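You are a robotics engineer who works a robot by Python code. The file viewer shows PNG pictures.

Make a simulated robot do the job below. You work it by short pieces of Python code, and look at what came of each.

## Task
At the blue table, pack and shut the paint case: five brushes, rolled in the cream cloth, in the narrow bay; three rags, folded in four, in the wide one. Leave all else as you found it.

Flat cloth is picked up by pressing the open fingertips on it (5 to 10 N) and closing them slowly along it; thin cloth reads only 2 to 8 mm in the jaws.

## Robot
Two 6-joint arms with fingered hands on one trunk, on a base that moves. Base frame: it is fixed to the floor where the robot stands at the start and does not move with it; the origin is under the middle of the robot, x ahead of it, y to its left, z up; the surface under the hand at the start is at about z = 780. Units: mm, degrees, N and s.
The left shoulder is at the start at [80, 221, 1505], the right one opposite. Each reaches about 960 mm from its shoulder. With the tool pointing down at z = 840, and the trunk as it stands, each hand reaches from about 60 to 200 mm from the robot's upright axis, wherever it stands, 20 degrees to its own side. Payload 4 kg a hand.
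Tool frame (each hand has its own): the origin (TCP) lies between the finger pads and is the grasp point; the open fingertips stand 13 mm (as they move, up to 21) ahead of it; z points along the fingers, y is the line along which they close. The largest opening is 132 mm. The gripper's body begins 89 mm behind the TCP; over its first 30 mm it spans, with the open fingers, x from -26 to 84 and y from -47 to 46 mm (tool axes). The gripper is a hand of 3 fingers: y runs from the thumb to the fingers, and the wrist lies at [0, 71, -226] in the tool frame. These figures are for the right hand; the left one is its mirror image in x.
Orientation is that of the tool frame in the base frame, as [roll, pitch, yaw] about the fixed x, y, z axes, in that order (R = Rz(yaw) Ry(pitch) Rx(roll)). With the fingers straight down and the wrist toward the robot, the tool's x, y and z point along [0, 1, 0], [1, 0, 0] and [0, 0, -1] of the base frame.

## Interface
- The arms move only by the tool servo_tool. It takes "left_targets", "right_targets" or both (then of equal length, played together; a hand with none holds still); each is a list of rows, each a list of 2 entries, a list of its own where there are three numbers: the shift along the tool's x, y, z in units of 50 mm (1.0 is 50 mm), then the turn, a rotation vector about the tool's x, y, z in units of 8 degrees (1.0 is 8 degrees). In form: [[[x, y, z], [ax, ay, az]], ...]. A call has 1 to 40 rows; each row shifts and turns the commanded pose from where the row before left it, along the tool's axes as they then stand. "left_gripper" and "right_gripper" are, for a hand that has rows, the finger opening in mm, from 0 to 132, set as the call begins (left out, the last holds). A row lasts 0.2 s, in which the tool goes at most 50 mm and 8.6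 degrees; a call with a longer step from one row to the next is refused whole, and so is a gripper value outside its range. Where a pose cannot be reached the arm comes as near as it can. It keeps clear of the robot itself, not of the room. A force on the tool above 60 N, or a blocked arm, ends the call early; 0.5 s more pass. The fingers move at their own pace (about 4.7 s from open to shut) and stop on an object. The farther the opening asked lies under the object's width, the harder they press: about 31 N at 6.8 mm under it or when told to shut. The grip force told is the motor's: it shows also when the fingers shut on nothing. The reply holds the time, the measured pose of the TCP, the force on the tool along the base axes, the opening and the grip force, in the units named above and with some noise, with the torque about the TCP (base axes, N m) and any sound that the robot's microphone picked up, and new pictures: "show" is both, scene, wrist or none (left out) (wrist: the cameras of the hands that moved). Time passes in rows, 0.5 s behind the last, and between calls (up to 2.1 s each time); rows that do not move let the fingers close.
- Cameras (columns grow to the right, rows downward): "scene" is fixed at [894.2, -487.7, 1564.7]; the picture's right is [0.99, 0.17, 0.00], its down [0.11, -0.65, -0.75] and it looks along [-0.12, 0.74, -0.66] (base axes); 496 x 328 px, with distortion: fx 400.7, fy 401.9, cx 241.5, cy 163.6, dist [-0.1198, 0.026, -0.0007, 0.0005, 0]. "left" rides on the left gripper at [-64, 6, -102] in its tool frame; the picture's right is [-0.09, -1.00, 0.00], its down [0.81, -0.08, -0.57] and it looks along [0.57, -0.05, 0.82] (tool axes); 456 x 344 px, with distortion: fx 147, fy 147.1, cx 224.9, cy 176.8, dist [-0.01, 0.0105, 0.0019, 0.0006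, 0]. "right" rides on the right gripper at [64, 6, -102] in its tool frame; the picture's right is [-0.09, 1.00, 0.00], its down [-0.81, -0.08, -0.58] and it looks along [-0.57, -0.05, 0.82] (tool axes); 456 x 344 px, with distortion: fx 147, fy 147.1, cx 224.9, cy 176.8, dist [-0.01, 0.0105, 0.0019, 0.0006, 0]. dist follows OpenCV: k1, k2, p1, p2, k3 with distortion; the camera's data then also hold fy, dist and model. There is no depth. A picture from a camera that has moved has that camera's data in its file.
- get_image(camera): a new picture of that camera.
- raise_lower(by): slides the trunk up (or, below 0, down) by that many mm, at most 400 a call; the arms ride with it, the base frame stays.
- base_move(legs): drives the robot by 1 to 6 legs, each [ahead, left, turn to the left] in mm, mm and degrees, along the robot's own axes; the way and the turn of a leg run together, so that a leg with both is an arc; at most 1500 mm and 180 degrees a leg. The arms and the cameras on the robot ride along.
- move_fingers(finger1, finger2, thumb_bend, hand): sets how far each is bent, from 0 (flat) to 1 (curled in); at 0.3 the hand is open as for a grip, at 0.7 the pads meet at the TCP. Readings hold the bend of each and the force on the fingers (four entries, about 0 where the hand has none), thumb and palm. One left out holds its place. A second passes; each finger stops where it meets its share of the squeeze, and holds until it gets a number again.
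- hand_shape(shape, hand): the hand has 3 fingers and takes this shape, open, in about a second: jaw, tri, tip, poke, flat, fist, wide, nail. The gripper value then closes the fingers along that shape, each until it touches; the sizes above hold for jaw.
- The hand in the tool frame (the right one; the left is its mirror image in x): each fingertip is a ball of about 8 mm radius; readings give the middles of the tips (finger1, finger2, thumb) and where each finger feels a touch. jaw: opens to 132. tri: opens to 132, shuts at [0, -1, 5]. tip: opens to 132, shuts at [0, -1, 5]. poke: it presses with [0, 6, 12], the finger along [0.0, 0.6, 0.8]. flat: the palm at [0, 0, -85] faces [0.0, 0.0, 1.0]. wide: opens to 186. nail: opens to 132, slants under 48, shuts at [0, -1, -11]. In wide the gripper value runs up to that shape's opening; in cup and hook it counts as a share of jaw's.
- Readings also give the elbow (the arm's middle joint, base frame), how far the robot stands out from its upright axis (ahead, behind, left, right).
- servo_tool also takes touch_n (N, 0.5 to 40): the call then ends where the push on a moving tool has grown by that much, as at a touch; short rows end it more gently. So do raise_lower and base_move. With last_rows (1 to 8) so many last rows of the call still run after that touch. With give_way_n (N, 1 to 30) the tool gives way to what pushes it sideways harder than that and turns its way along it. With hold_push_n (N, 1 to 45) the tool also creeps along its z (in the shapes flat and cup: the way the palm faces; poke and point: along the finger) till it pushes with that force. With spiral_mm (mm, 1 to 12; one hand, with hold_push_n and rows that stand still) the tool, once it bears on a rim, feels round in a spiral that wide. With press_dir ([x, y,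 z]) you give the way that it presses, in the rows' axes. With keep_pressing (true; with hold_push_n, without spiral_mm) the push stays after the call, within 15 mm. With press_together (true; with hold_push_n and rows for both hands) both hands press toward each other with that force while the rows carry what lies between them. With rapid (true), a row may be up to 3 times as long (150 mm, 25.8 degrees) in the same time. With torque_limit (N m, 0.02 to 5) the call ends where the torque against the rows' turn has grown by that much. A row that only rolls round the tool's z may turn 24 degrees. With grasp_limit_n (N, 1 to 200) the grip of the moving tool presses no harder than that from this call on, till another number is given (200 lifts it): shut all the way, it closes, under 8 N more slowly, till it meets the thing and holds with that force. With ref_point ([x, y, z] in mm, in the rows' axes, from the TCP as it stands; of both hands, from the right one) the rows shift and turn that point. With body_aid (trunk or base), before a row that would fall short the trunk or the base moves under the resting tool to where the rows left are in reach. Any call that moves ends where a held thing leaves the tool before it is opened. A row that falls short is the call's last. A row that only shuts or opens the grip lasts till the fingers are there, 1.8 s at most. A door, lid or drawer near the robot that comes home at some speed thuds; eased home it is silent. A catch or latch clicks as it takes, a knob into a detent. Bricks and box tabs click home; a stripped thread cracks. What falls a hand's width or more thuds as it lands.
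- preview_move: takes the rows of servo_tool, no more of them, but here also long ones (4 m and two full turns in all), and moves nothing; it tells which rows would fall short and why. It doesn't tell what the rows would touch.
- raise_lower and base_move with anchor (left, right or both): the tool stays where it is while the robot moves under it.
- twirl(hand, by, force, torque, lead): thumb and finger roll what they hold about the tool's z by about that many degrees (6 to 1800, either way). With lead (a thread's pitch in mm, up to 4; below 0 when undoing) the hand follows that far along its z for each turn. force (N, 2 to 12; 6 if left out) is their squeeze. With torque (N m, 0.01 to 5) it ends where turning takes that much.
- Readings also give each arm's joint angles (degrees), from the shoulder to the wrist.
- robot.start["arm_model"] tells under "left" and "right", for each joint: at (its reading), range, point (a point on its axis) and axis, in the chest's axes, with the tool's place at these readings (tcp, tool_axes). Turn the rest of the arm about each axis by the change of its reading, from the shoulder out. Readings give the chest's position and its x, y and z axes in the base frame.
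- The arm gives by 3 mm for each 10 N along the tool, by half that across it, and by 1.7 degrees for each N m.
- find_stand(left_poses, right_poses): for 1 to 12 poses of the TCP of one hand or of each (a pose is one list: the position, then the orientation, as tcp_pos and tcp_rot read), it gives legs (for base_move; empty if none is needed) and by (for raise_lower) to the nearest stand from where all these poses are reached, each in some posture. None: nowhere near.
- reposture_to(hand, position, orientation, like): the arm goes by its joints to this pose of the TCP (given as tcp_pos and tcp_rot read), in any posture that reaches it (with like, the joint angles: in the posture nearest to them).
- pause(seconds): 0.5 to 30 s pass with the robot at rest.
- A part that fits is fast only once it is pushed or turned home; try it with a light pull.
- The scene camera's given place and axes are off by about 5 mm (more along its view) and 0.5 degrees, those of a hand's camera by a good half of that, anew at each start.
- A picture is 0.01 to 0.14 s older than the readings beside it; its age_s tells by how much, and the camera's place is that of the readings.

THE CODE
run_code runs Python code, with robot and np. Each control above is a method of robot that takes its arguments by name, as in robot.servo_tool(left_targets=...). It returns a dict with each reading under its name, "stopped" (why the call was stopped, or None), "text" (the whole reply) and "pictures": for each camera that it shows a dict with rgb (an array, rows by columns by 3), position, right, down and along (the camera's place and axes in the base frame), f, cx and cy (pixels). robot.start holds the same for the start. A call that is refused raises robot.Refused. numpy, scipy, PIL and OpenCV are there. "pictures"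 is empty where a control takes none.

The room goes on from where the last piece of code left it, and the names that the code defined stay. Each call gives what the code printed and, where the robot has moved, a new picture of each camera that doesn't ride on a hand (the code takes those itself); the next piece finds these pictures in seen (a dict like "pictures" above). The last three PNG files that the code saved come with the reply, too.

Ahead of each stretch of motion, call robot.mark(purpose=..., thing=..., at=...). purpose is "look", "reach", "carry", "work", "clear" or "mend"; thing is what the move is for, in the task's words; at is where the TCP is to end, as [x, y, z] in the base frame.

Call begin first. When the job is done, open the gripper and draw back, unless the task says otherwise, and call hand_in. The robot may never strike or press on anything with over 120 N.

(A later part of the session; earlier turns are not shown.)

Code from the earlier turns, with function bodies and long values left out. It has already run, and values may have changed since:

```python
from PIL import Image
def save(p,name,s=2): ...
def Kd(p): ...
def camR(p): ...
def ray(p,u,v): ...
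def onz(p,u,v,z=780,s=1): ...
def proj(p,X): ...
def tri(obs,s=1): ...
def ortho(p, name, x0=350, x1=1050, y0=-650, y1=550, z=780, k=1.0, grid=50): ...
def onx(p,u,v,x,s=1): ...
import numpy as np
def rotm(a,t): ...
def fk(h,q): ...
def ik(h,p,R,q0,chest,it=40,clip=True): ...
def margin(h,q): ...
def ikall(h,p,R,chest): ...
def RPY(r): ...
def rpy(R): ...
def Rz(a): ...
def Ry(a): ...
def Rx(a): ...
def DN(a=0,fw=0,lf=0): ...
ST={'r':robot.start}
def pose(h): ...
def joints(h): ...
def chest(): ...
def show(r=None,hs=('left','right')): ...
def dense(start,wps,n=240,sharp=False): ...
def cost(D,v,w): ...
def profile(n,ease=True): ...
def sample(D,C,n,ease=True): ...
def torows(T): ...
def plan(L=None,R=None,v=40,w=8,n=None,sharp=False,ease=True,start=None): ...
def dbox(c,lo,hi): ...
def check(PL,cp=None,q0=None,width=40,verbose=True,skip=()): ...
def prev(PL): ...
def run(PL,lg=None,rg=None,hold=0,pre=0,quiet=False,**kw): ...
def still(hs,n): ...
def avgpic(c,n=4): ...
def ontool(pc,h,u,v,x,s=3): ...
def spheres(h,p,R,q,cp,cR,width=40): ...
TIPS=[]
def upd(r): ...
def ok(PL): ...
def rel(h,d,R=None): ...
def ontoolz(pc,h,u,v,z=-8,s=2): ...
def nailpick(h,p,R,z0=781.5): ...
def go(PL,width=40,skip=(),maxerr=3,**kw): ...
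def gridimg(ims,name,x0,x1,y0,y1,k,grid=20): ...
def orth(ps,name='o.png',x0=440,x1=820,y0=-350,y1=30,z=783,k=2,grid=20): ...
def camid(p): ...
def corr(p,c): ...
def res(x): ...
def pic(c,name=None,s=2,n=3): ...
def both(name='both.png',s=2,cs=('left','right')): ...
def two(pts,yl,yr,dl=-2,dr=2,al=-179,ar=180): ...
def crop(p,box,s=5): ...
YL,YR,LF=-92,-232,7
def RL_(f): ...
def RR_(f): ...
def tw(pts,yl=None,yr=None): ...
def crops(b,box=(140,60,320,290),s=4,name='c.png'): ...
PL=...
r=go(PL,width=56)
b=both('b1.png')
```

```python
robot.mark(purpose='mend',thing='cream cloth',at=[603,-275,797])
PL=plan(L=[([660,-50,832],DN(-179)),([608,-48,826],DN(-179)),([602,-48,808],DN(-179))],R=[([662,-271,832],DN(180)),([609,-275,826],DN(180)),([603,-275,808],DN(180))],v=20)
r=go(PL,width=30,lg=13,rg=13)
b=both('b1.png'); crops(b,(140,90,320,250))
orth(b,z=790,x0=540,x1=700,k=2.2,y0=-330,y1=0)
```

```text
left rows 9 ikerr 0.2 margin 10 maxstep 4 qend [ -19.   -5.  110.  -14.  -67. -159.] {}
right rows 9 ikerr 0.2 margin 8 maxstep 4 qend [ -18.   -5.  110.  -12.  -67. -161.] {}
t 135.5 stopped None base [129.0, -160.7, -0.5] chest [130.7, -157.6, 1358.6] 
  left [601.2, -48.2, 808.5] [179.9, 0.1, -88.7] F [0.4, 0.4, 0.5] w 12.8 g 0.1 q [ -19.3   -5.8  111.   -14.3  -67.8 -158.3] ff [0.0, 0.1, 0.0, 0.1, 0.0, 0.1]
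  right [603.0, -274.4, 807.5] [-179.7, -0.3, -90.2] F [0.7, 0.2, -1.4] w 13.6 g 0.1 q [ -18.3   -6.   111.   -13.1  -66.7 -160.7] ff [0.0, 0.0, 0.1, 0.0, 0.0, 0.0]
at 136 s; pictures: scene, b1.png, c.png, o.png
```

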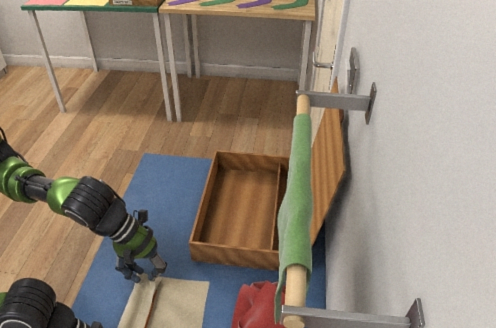

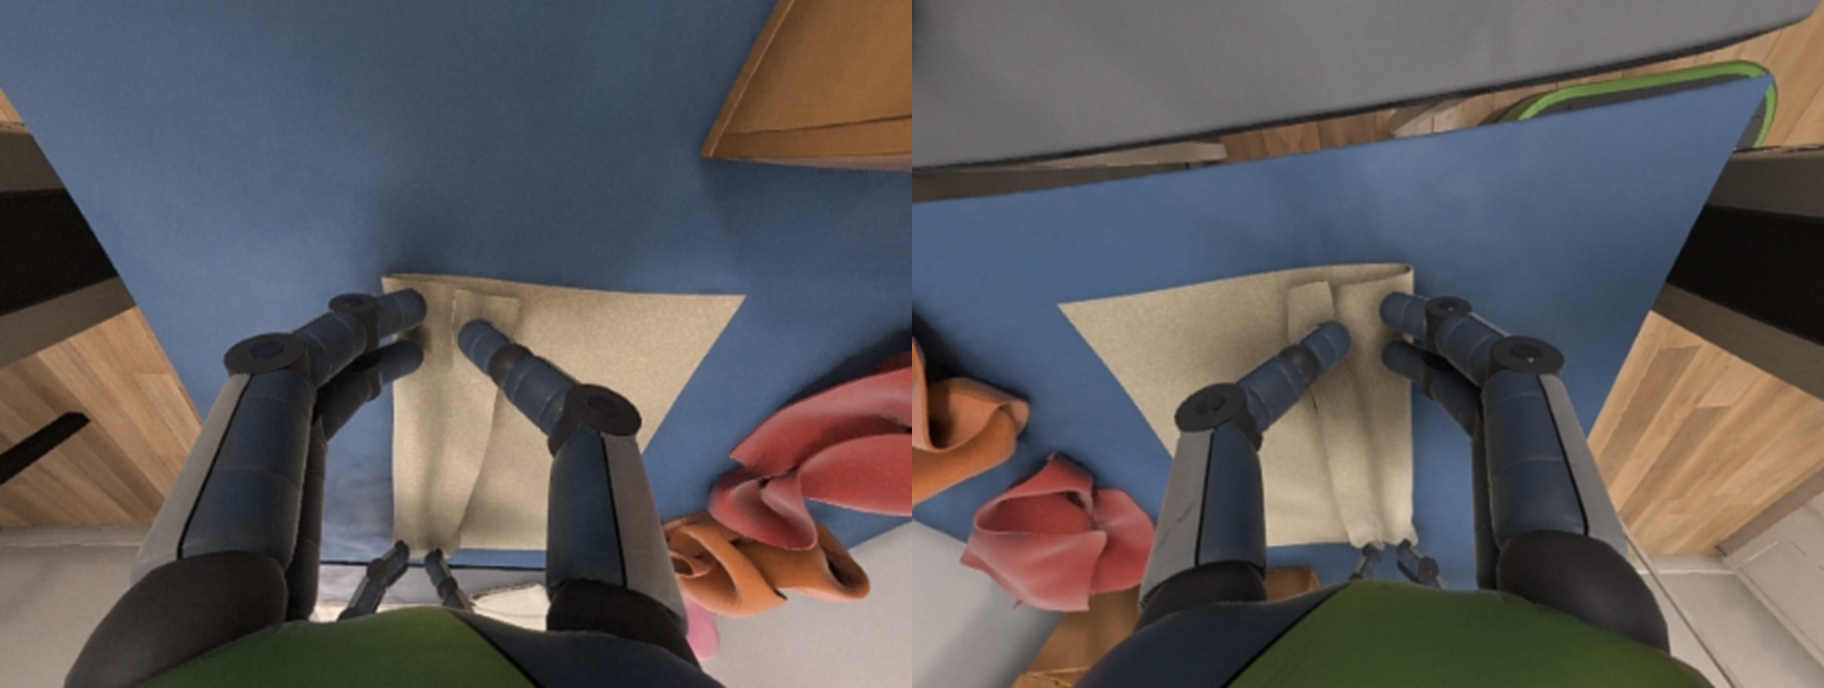

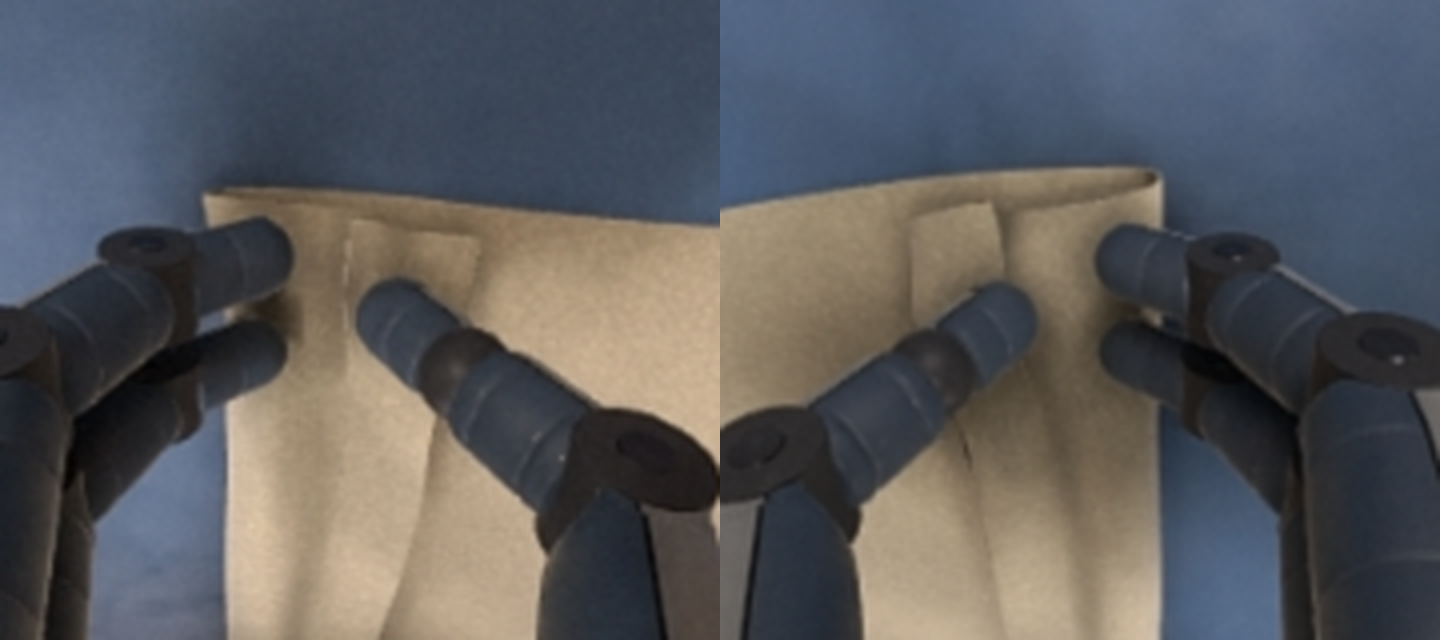

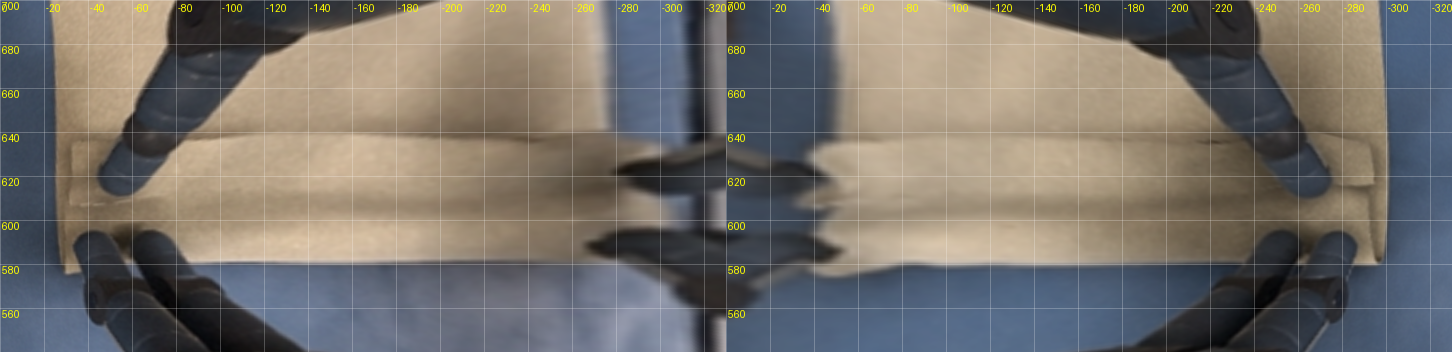

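```python
PL=plan(L=[([602,-48,793],DN(-179))],R=[([608,-275,793],DN(180))],v=3,ease=False)
r=run(PL,touch_n=3)
r=run(still(['left','right'],2),hold_push_n=4)
b0=both('b0.png')
PL=plan(L=[rel('left',[11,0,0])],R=[rel('right',[10,0,0])],v=5.5,ease=False)
r=run(PL,lg=36,rg=34,hold_push_n=4,grasp_limit_n=20)
b=both('b1.png'); crops(b,(140,90,320,290))
```

```text
t 137.4 stopped stopped in row 6 (left hand): the force on the tool changed by as much as was asked; the commanded pose now lies on the row's line, as far along as the tool got base [129.0, -160.7, -0.5] chest [130.7, -157.5, 1358.5] 
  left [602.1, -47.9, 796.5] [-179.8, 0.1, -89.2] F [0.5, 1.1, 1.6] w 12.2 g 0.0 q [ -19.3   -6.2  109.3  -14.3  -65.4 -158.4] ff [0.1, 0.1, 0.1, 0.0, 0.0, 0.0]
  right [607.3, -275.5, 796.4] [179.7, 0.0, -89.9] F [-0.2, 0.0, 0.0] w 12.5 g 0.1 q [ -17.5   -5.5  108.7  -12.1  -65.2 -161.4] ff [0.0, 0.7, 0.1, 0.0, 0.0, 0.1]
t 138.5 stopped None base [128.9, -160.7, -0.5] chest [129.7, -157.5, 1358.7] 
  left [602.0, -47.8, 795.6] [-179.8, 0.1, -89.2] F [0.1, 0.7, 2.8] w 13.3 g 0.0 q [ -19.2   -6.1  109.   -14.3  -65.1 -158.4] ff [0.1, 0.0, 0.0, 0.1, 0.1, 0.0]
  right [607.5, -275.5, 795.4] [-180.0, 0.1, -89.8] F [0.8, -0.6, 5.2] w 13.3 g 0.1 q [ -17.5   -5.5  108.5  -12.1  -64.6 -161.4] ff [0.0, 0.9, 0.1, 0.0, 0.0, 0.1]
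t 139.8 stopped None base [128.9, -160.7, -0.5] chest [131.1, -157.7, 1358.5] 
  left [613.7, -48.1, 793.3] [-179.9, 0.2, -89.2] F [-0.4, 0.8, 0.8] w 23.8 g 0.1 q [ -18.7   -4.5  107.2  -14.   -64.8 -158.9] ff [0.0, 0.1, 0.0, 0.1, 0.1, 0.0]
  right [617.0, -275.3, 792.1] [179.7, 0.0, -89.9] F [0.3, 0.6, 0.1] w 23.5 g 3.6 q [ -17.1   -4.1  106.7  -11.8  -64.5 -161.7] ff [0.0, 0.0, 0.0, 0.0, 0.0, 0.1]
at 140 s; pictures: scene, b0.png, b1.png, c.png
```

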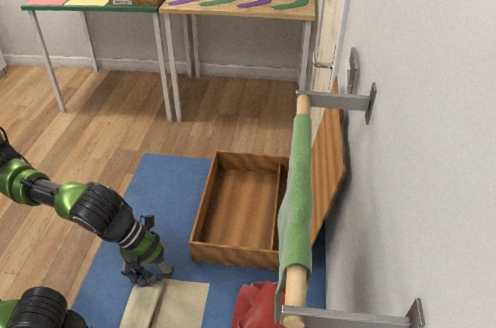

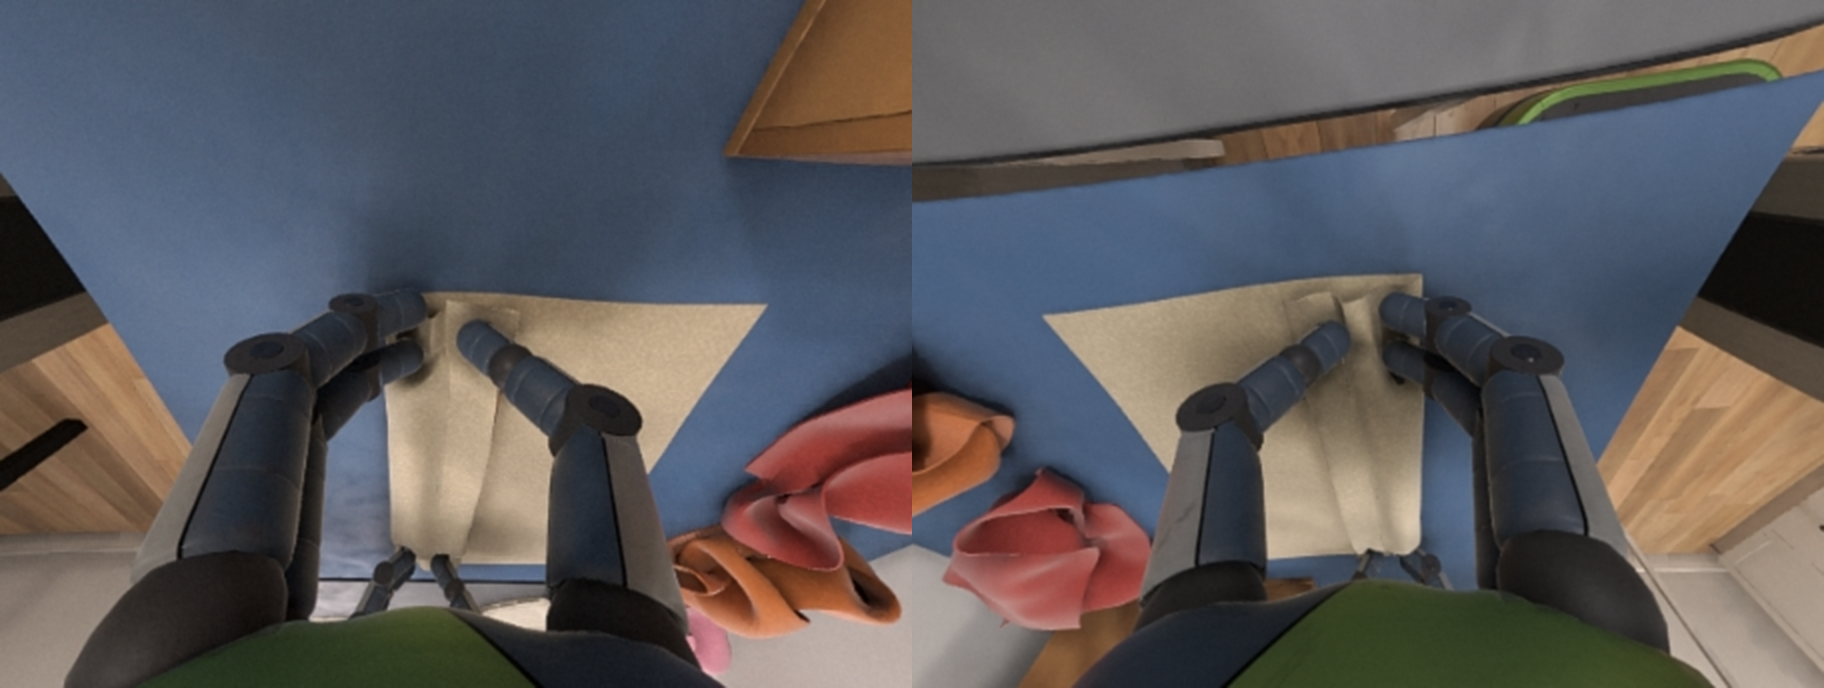

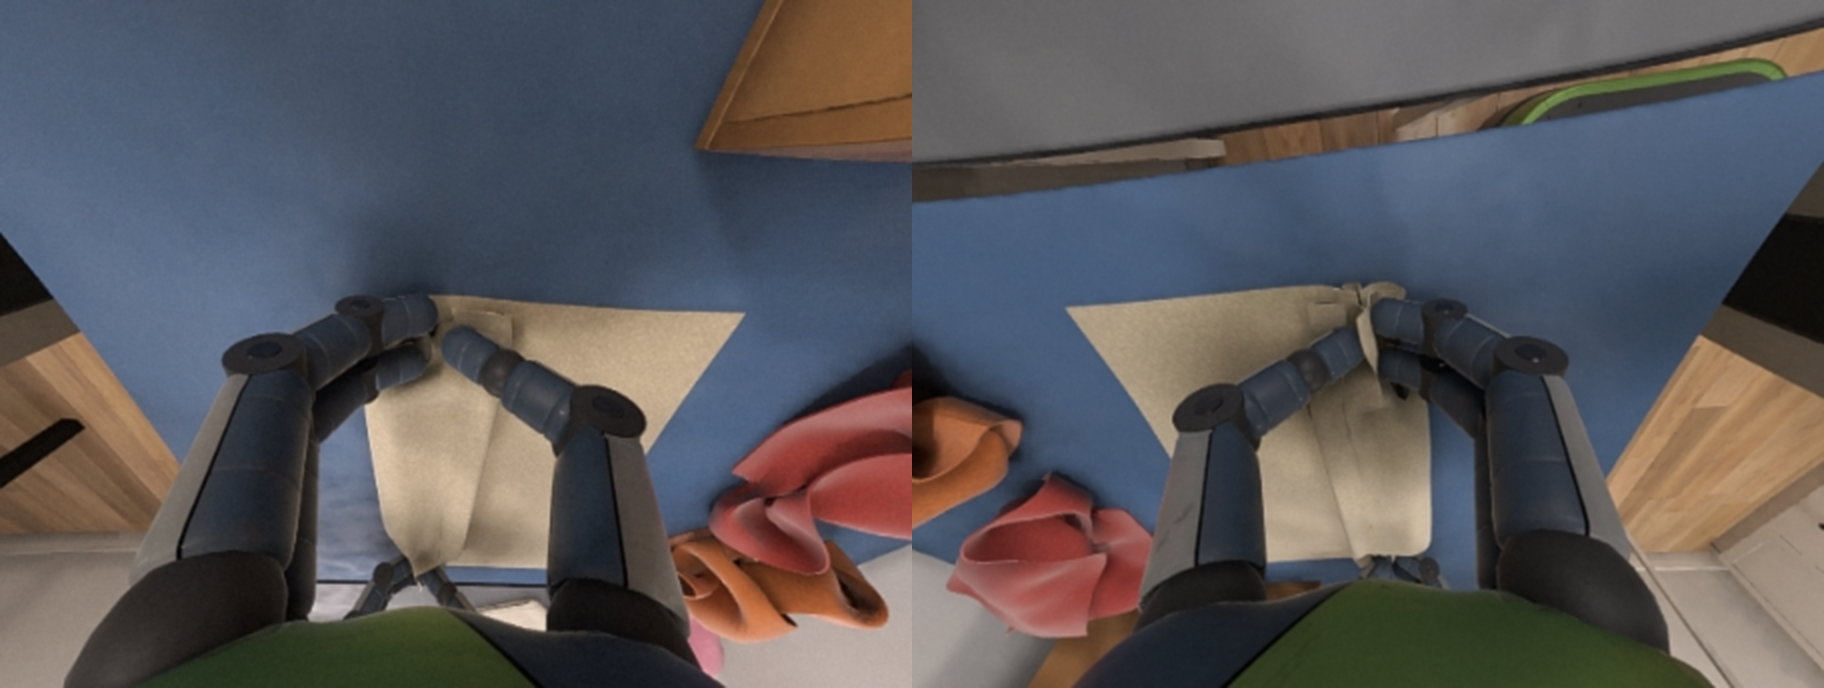

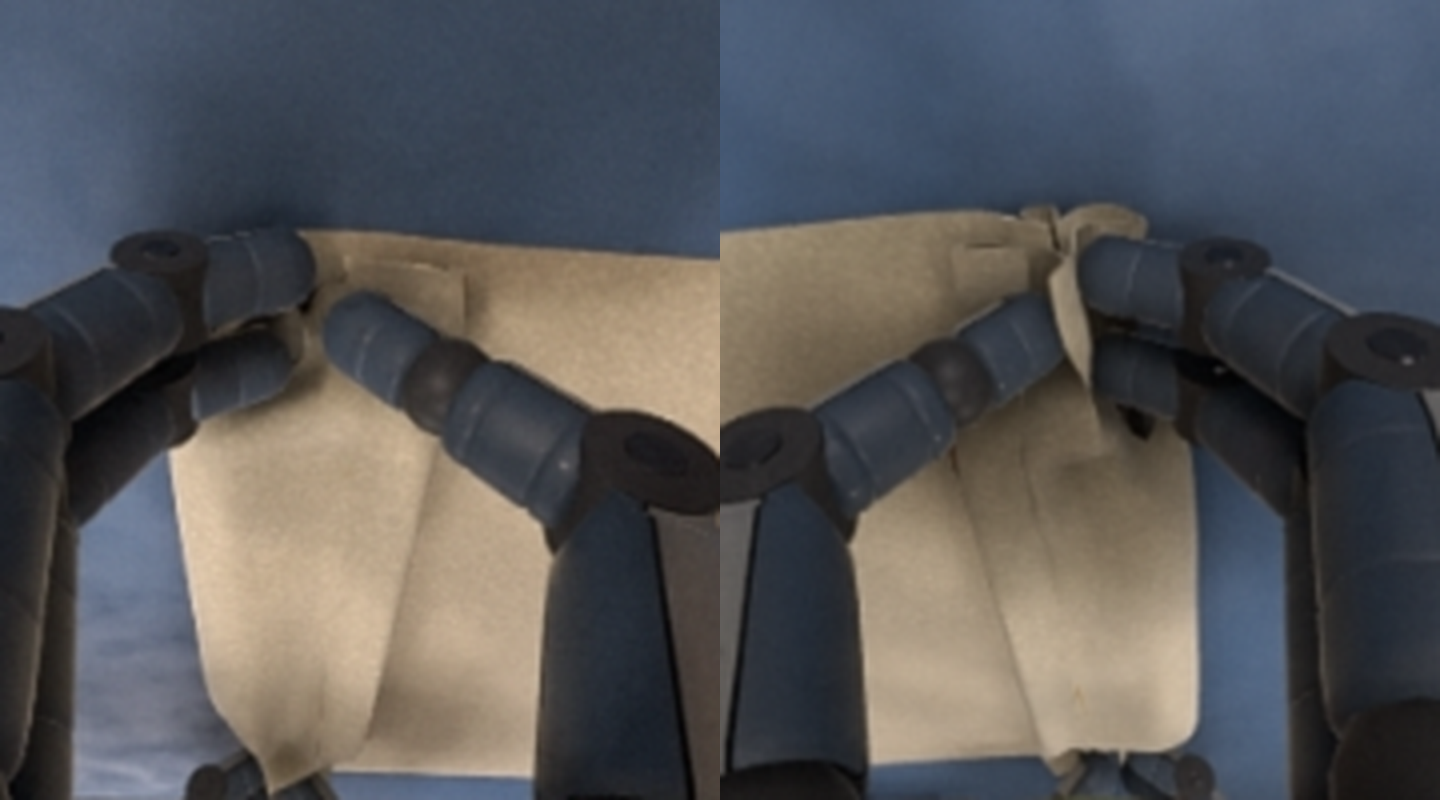

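```python
print(TIPS[-2:]); print(ST['r']['text'])
```

```text
[('jaw', 23.8, [[-11.4, 10.4, 1.2], [11.9, 13.3, 1.0], [0.2, -9.1, -1.9]]), ('jaw', 23.5, [[11.9, 9.7, -0.3], [-12.3, 9.8, 0.4], [0.1, -8.1, -1.0]])]
time_s: 139.8
left_tcp_pos: [613.7, -48.1, 793.3]
left_tcp_rot: [-179.9, 0.2, -89.2]
left_wrist_force: [-0.4, 0.8, 0.8]
left_moment: [-0.13, -0.03, 0.01]
left_width: 23.8
left_gripper_force: 0.1
left_shape: jaw
left_bend: [0.71, 0.69, 0.65]
left_finger forces: [0.0, 0.1, 0.0, 0.1, 0.1, 0.0]
left_fingertips: [[-11.4, 10.4, 1.2], [11.9, 13.3, 1.0], [0.2, -9.1, -1.9]]
left_joint angles: [-18.7, -4.5, 0.0, 107.2, -14.0, -64.8, -158.9]
left_elbow: [217.0, 60.0, 982.0]
right_tcp_pos: [617.0, -275.3, 792.1]
right_tcp_rot: [179.7, 0.0, -89.9]
right_wrist_force: [0.3, 0.6, 0.1]
right_moment: [-0.1, 0.05, 0.0]
right_width: 23.5
right_gripper_force: 3.6
right_shape: jaw
right_bend: [0.71, 0.7, 0.65]
right_finger forces: [0.0, 0.0, 0.0, 0.0, 0.0, 0.1]
right_fingertips: [[11.9, 9.7, -0.3], [-12.3, 9.8, 0.4], [0.1, -8.1, -1.0]]
right_joint angles: [-17.1, -4.1, 0.0, 106.7, -11.8, -64.5, -161.7]
right_elbow: [218.0, -375.0, 982.0]
left joints allow a turn about the tool's z of: [10.0, -90.0]
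right joints allow a turn about the tool's z of: [90.0, 0.0]
trunk travel left (down, up): [-611.0, 229.0]
robot x, y, heading: [128.9, -160.7, -0.5]
stands out: [550.0, 290.0, 310.0, 310.0]
chest position: [131.1, -157.7, 1358.5]
chest axes: [[1.0, -0.0019, -0.0019], [0.0019, 1.0, 0.0], [0.0019, 0.0, 1.0]]
at 140 s; pictures: none, as the robot has not moved
```

```python
robot.mark(purpose='mend',thing='cream cloth',at=[622,-278,812])
PL=plan(L=[([613,-48,812],DN(-179,-3)),([618,-47,820],DN(-178,-30))],R=[([617,-275,812],DN(180,-3)),([622,-277,820],DN(178,-30))],v=10,w=7)
r=go(PL,width=30)
b=both('b1.png'); crops(b,(140,90,320,290))
orth(b,z=788,x0=540,x1=700,k=2.2,y0=-330,y1=0)
```

```text
left rows 7 ikerr 0.3 margin 7 maxstep 7 qend [ -13.   15.   88.   -4.  -94. -165.] {}
right rows 7 ikerr 0.2 margin 6 maxstep 7 qend [ -13.   16.   88.   -3.  -94. -166.] {}
t 141.2 stopped stopped in row 4 (right hand): the held thing left the tool; the commanded pose is now the measured one base [129.0, -160.7, -0.5] chest [133.1, -157.6, 1358.6] 
  left [613.4, -47.6, 816.3] [168.1, -0.3, -88.5] F [0.5, 0.5, -0.2] w 35.4 g 0.1 q [ -16.1    2.9  104.7   -8.2  -80.5 -162.8] ff [0.0, 0.1, 0.0, 0.1, 0.0, 0.0]
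  right [618.6, -275.0, 816.2] [168.6, -0.4, -90.7] F [0.3, 0.4, -1.2] w 32.8 g 0.1 q [ -15.5    3.2  104.3   -8.2  -79.8 -164.5] ff [0.1, 0.1, 0.1, 0.0, 0.0, 0.0]
at 141 s; pictures: scene, b1.png, c.png, o.png
```

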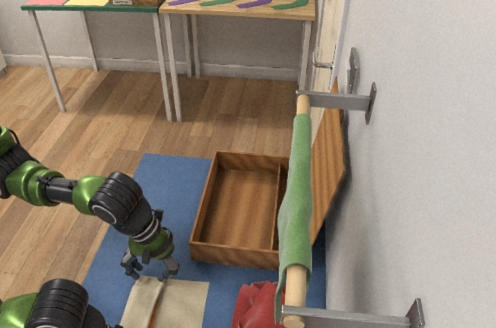

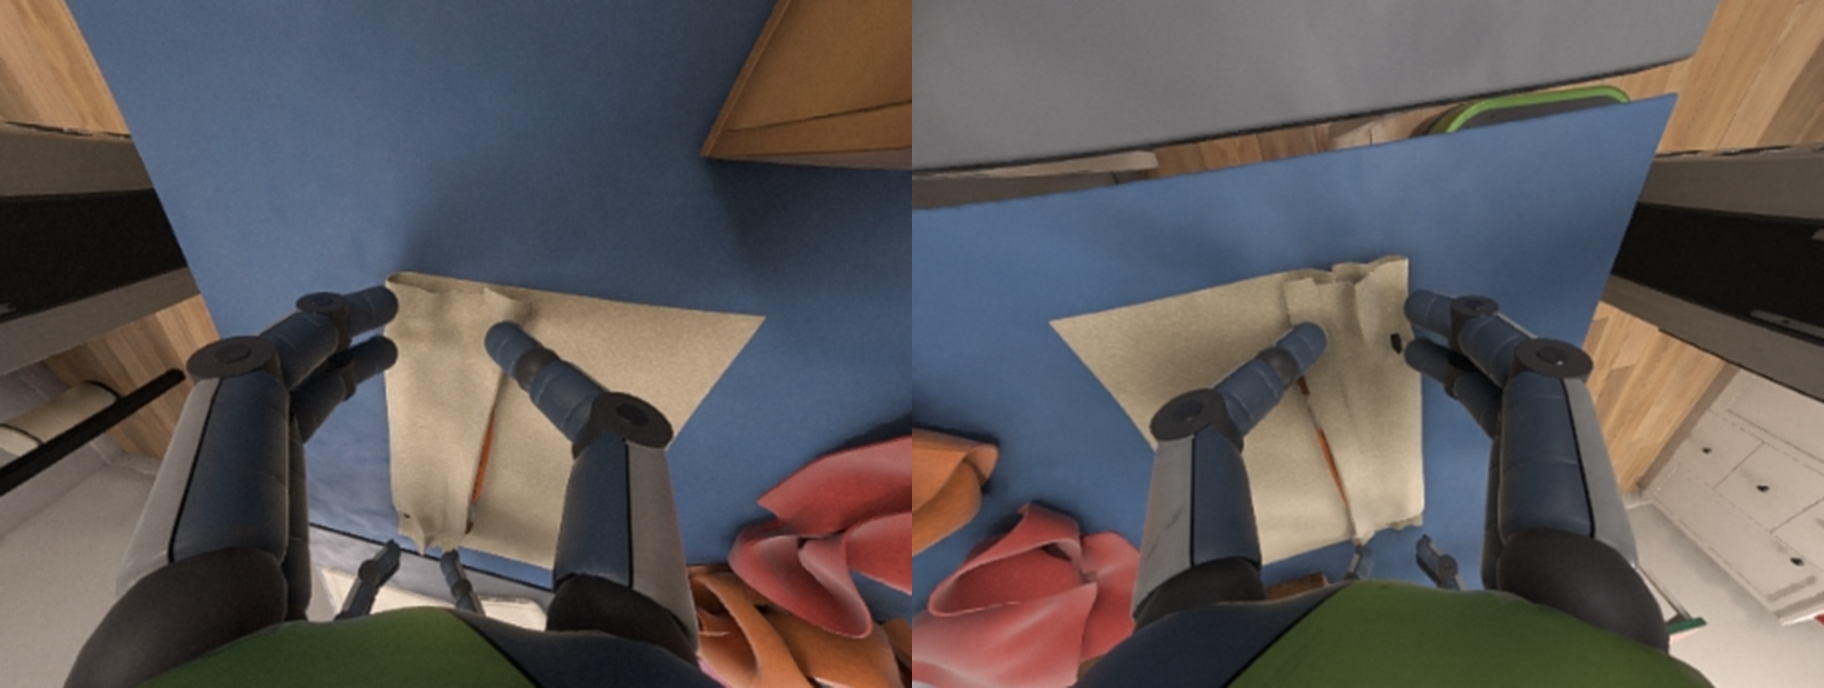

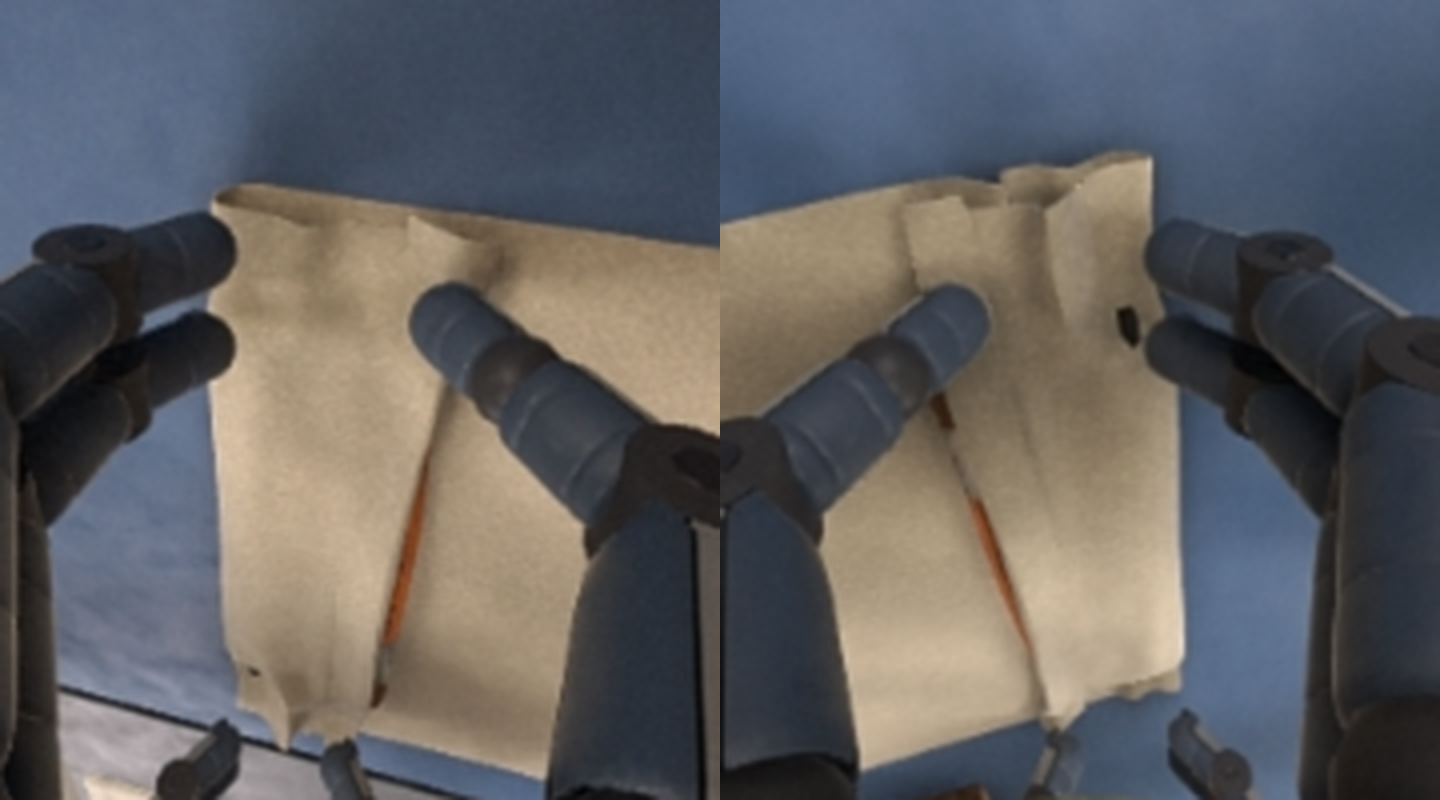

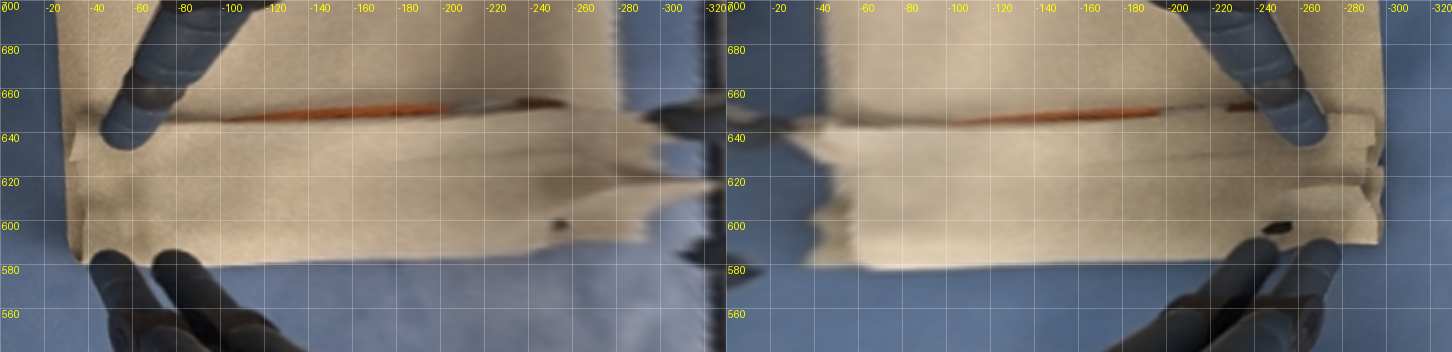

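```python
robot.mark(purpose='work',thing='cream cloth',at=[648,-277,800])
PL=plan(L=[([608,-47,805],DN(-178,-12))],R=[([613,-277,805],DN(179,-12))],v=6)
r=go(PL,width=30,lg=35,rg=33)
r=run(plan(L=[rel('left',[0,0,-8])],R=[rel('right',[0,0,-8])],v=2,ease=False),touch_n=3)
b0=both('b0.png')
PL=plan(L=[rel('left',[20,0,-0.7])],R=[rel('right',[20,0,-0.7])],v=5,ease=False)
r=run(PL,hold_push_n=2.5); print(TIPS[-2:])
b=both('b1.png'); crops(b,(140,90,320,290))
```

```text
left rows 3 ikerr 0.0 margin 9 maxstep 0 qend [ -16.    3.  103.   -9.  -79. -162.] {}
right rows 3 ikerr 0.0 margin 8 maxstep 0 qend [ -15.    3.  102.   -8.  -78. -164.] {}
t 142.3 stopped None base [128.9, -160.7, -0.5] chest [131.2, -157.6, 1358.6] 
  left [607.2, -47.4, 805.5] [168.0, 0.3, -88.1] F [0.5, 0.7, 0.4] w 34.5 g 0.0 q [ -16.6    2.   103.8   -9.1  -79.1 -161.8] ff [0.0, 0.0, 0.0, 0.0, 0.0, 0.0]
  right [611.9, -276.9, 805.9] [168.2, -0.5, -90.7] F [-0.1, 0.6, -0.7] w 32.5 g 0.0 q [ -15.4    2.4  103.4   -8.1  -78.7 -164.4] ff [0.1, 0.0, 0.0, 0.0, 0.0, 0.1]
t 143.9 stopped stopped in row 5 (left hand): the force on the tool changed by as much as was asked; the commanded pose now lies on the row's line, as far along as the tool got base [128.9, -160.7, -0.5] chest [131.2, -157.5, 1358.5] 
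  left [607.3, -47.4, 801.3] [168.1, 0.3, -88.1] F [0.5, 0.2, 1.3] w 35.1 g 0.0 q [ -16.6    1.9  103.3   -9.1  -78.4 -161.6] ff [0.0, 0.0, 0.0, 0.0, 0.2, 0.0]
  right [611.8, -277.2, 801.2] [168.2, -0.5, -90.7] F [0.1, 0.4, -0.1] w 32.5 g 0.1 q [ -15.4    2.2  102.8   -8.1  -77.9 -164.3] ff [0.0, 0.1, 0.0, 0.0, 0.0, 0.0]
t 145.6 stopped None base [128.9, -160.7, -0.5] chest [129.5, -157.5, 1358.7] 
  left [625.4, -46.5, 800.9] [168.2, 0.3, -88.1] F [-1.0, 0.2, 4.8] w 34.8 g 0.0 q [ -15.7    4.5   99.9   -8.7  -77.6 -162.4] ff [0.0, 0.1, 0.0, 0.0, 0.0, 0.0]
  right [631.1, -277.3, 799.7] [168.5, -0.1, -91.1] F [-2.3, 0.9, 5.8] w 31.6 g 0.1 q [ -14.5    4.9   99.2   -7.6  -76.6 -164.6] ff [0.1, 0.0, 0.0, 0.0, 0.1, 0.1]
[('jaw', 34.8, [[-11.6, 25.7, 6.2], [12.1, 26.5, 5.5], [0.1, -26.1, 4.7]]), ('jaw', 31.6, [[11.7, 23.7, 5.3], [-12.2, 24.1, 5.0], [-0.2, -24.0, 3.7]])]
at 146 s; pictures: scene, b0.png, b1.png, c.png
```

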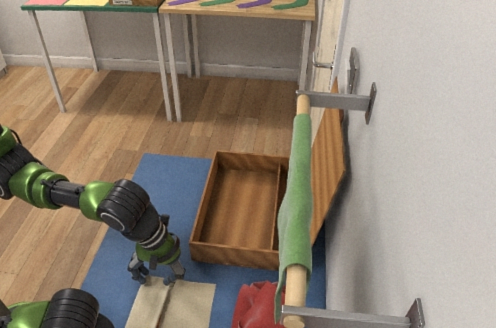

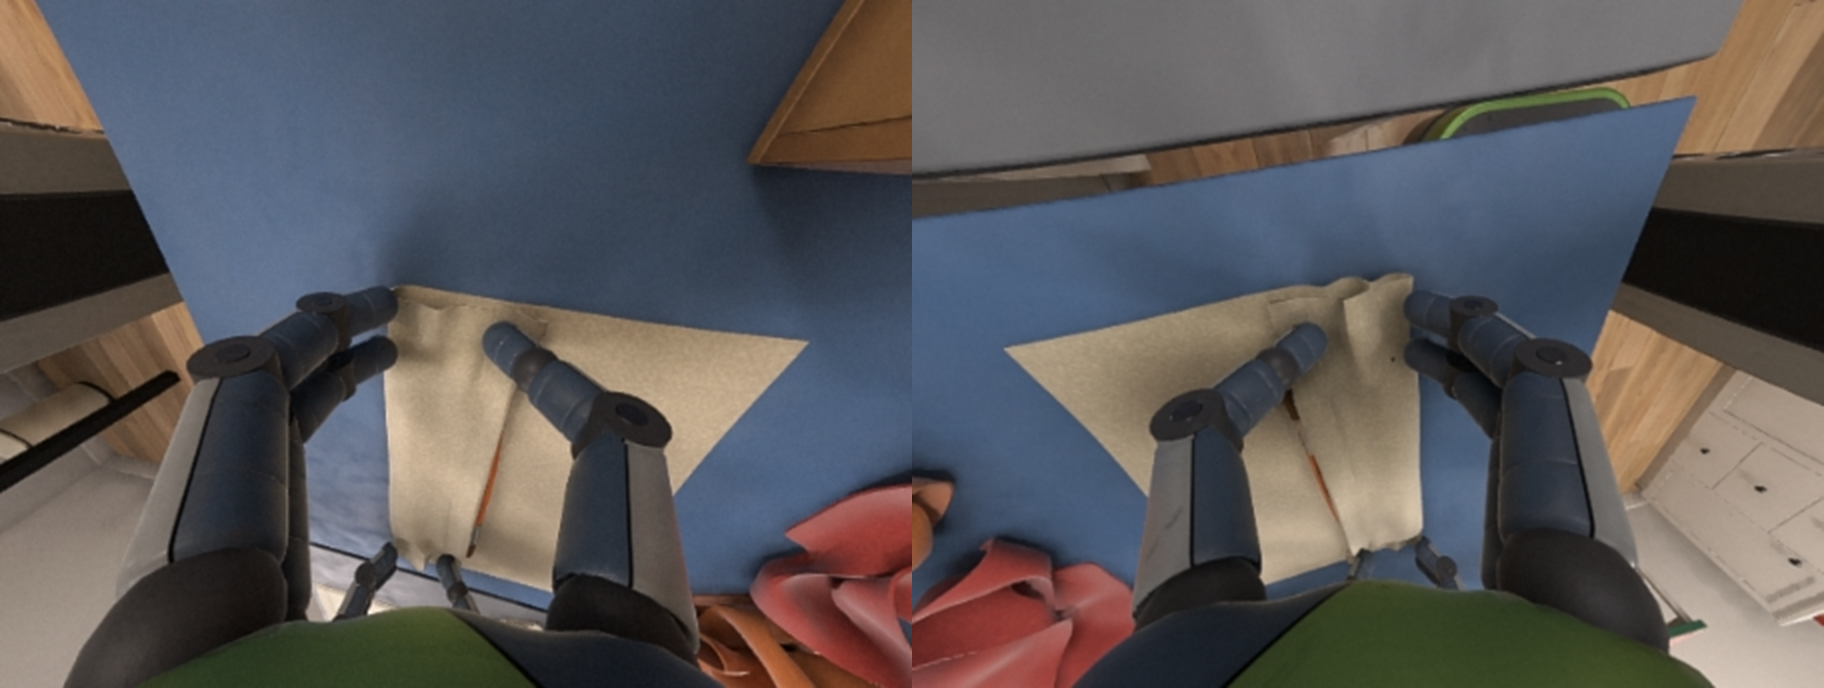

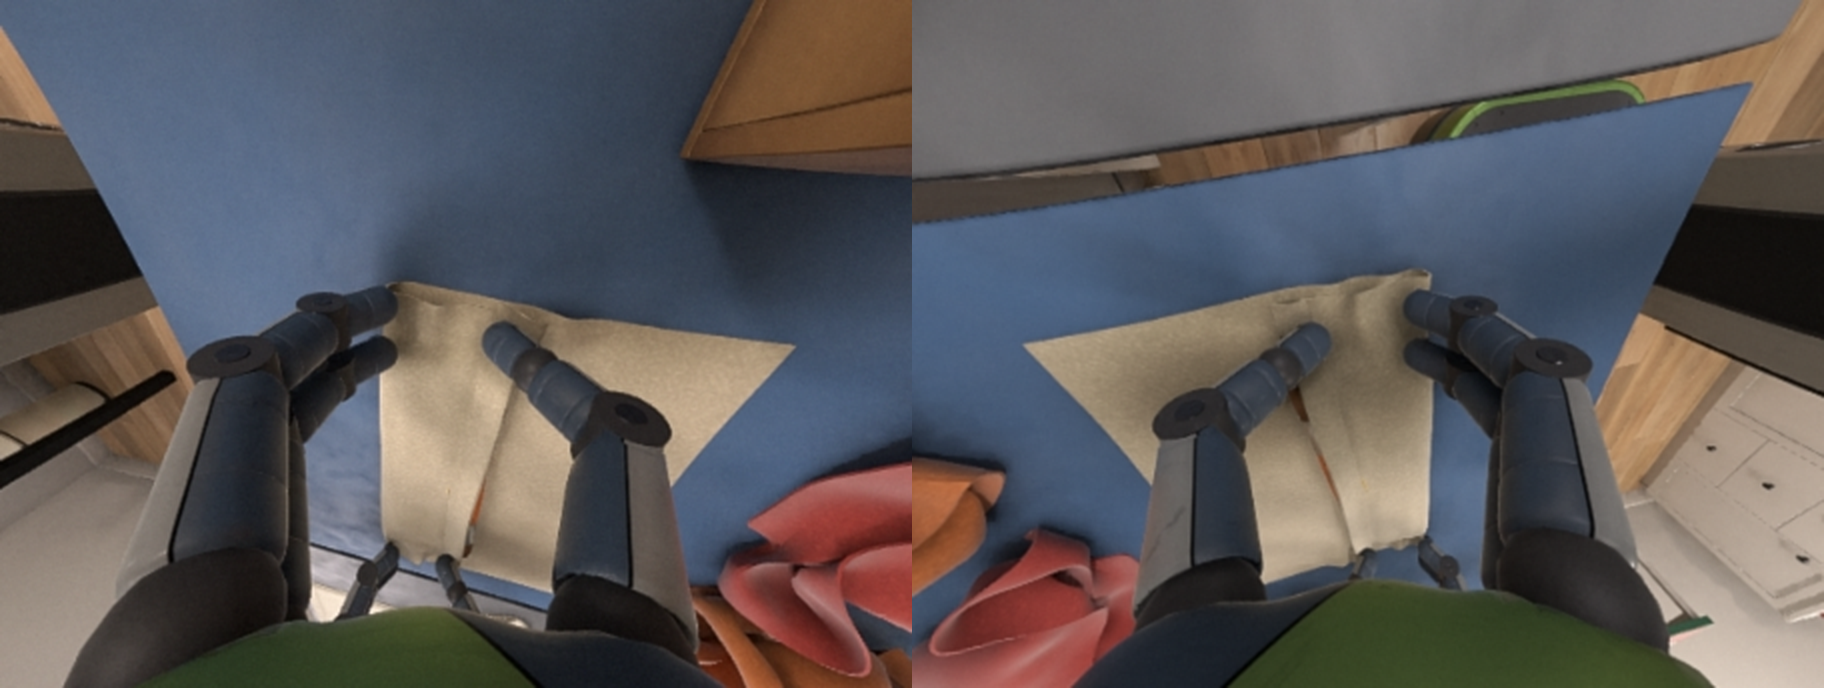

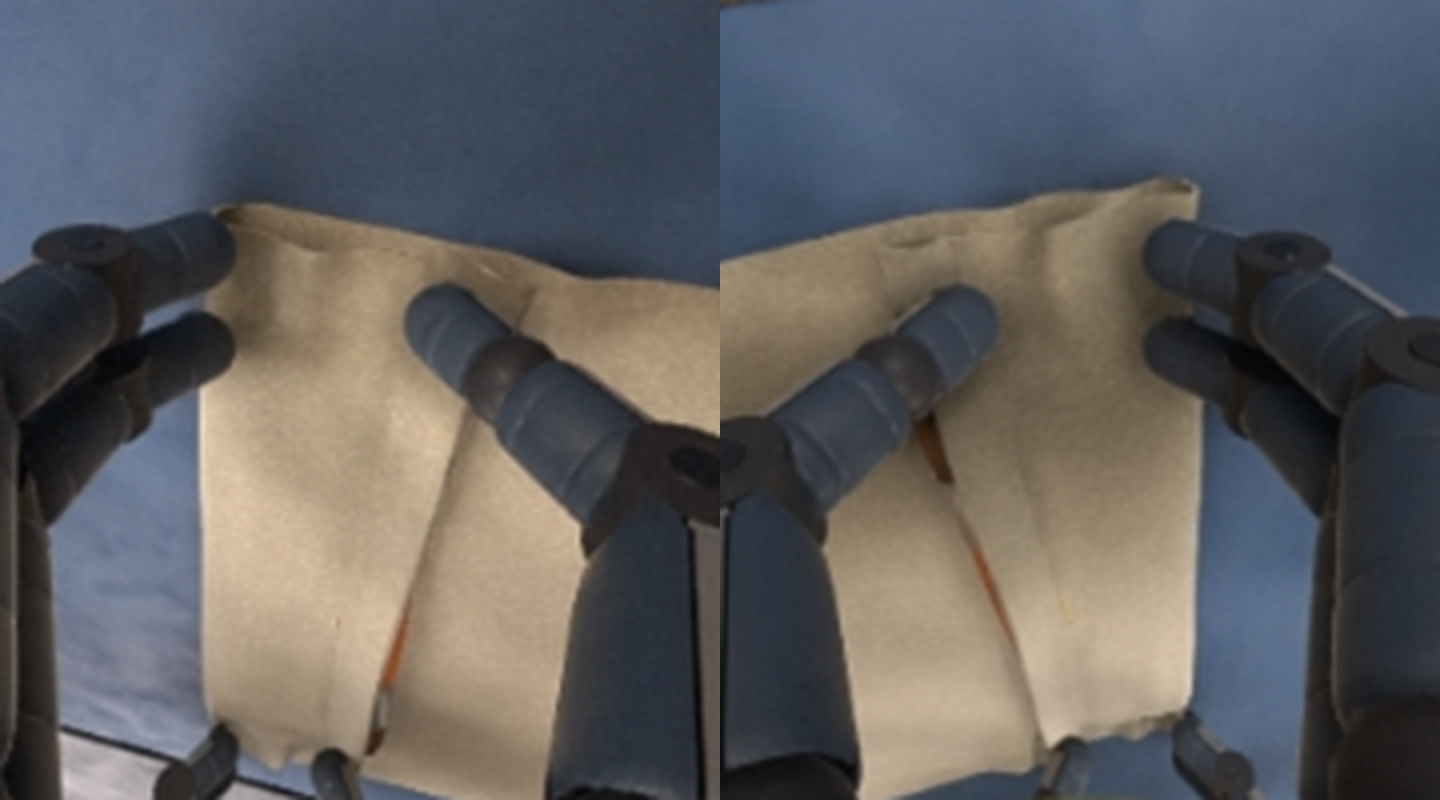

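```python
cl=onz(b[0],795,346,781.5,2); cr=onz(b[1],1024-912,344,781.5,2); print(cl,cr)
dl=np.array([-1,-1,0])/2**.5; dr=np.array([-1,1,0])/2**.5
tl=cl+29*dl; tr=cr+29*dr
RLd=DN(-135,0,-4); RRd=DN(135,0,4)
robot.mark(purpose='reach',thing='cream cloth',at=[tr[0],tr[1],795])
PL=plan(L=[([627,-46,818],DN(-177,-12)),([690,-44,830],DN(-155,-5,-2)),([tl[0],tl[1],812],RLd)],R=[([632,-277,818],DN(178,-12)),([692,-274,830],DN(155,-5,2)),([tr[0],tr[1],812],RRd)],v=20)
r=go(PL,width=30,lg=27,rg=27)
b=both('b1.png'); orth(b,z=781.5,x0=560,x1=820,k=2.2,y0=-330,y1=0)
```

```text
[757.3 -25.2 781.5] [ 760.2 -294.   781.5]
left rows 9 ikerr 0.2 margin 10 maxstep 8 qend [ -16.   19.   81.  -31.  -80. -117.] {}
right rows 9 ikerr 0.2 margin 7 maxstep 8 qend [ -16.   20.   80.  -31.  -79. -118.] {}
  arms gap (1, 9, 'wrist', 'wrist')
t 148.3 stopped None base [128.9, -160.7, -0.5] chest [132.2, -157.6, 1358.6] 
  left [737.9, -46.0, 810.4] [177.2, -2.7, -44.9] F [0.2, 0.5, 0.7] w 26.7 g 0.0 q [ -16.7   18.4   82.1  -31.6  -80.3 -117.4] ff [0.1, 0.0, 0.1, 0.1, 0.0, 0.0]
  right [739.6, -272.7, 808.9] [176.9, 2.4, -134.7] F [-0.4, 0.1, -0.5] w 27.3 g 0.0 q [ -16.4   18.9   81.3  -31.2  -79.9 -118.2] ff [0.0, 0.0, 0.1, 0.0, 0.1, 0.0]
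at 148 s; pictures: scene, b1.png, o.png
```

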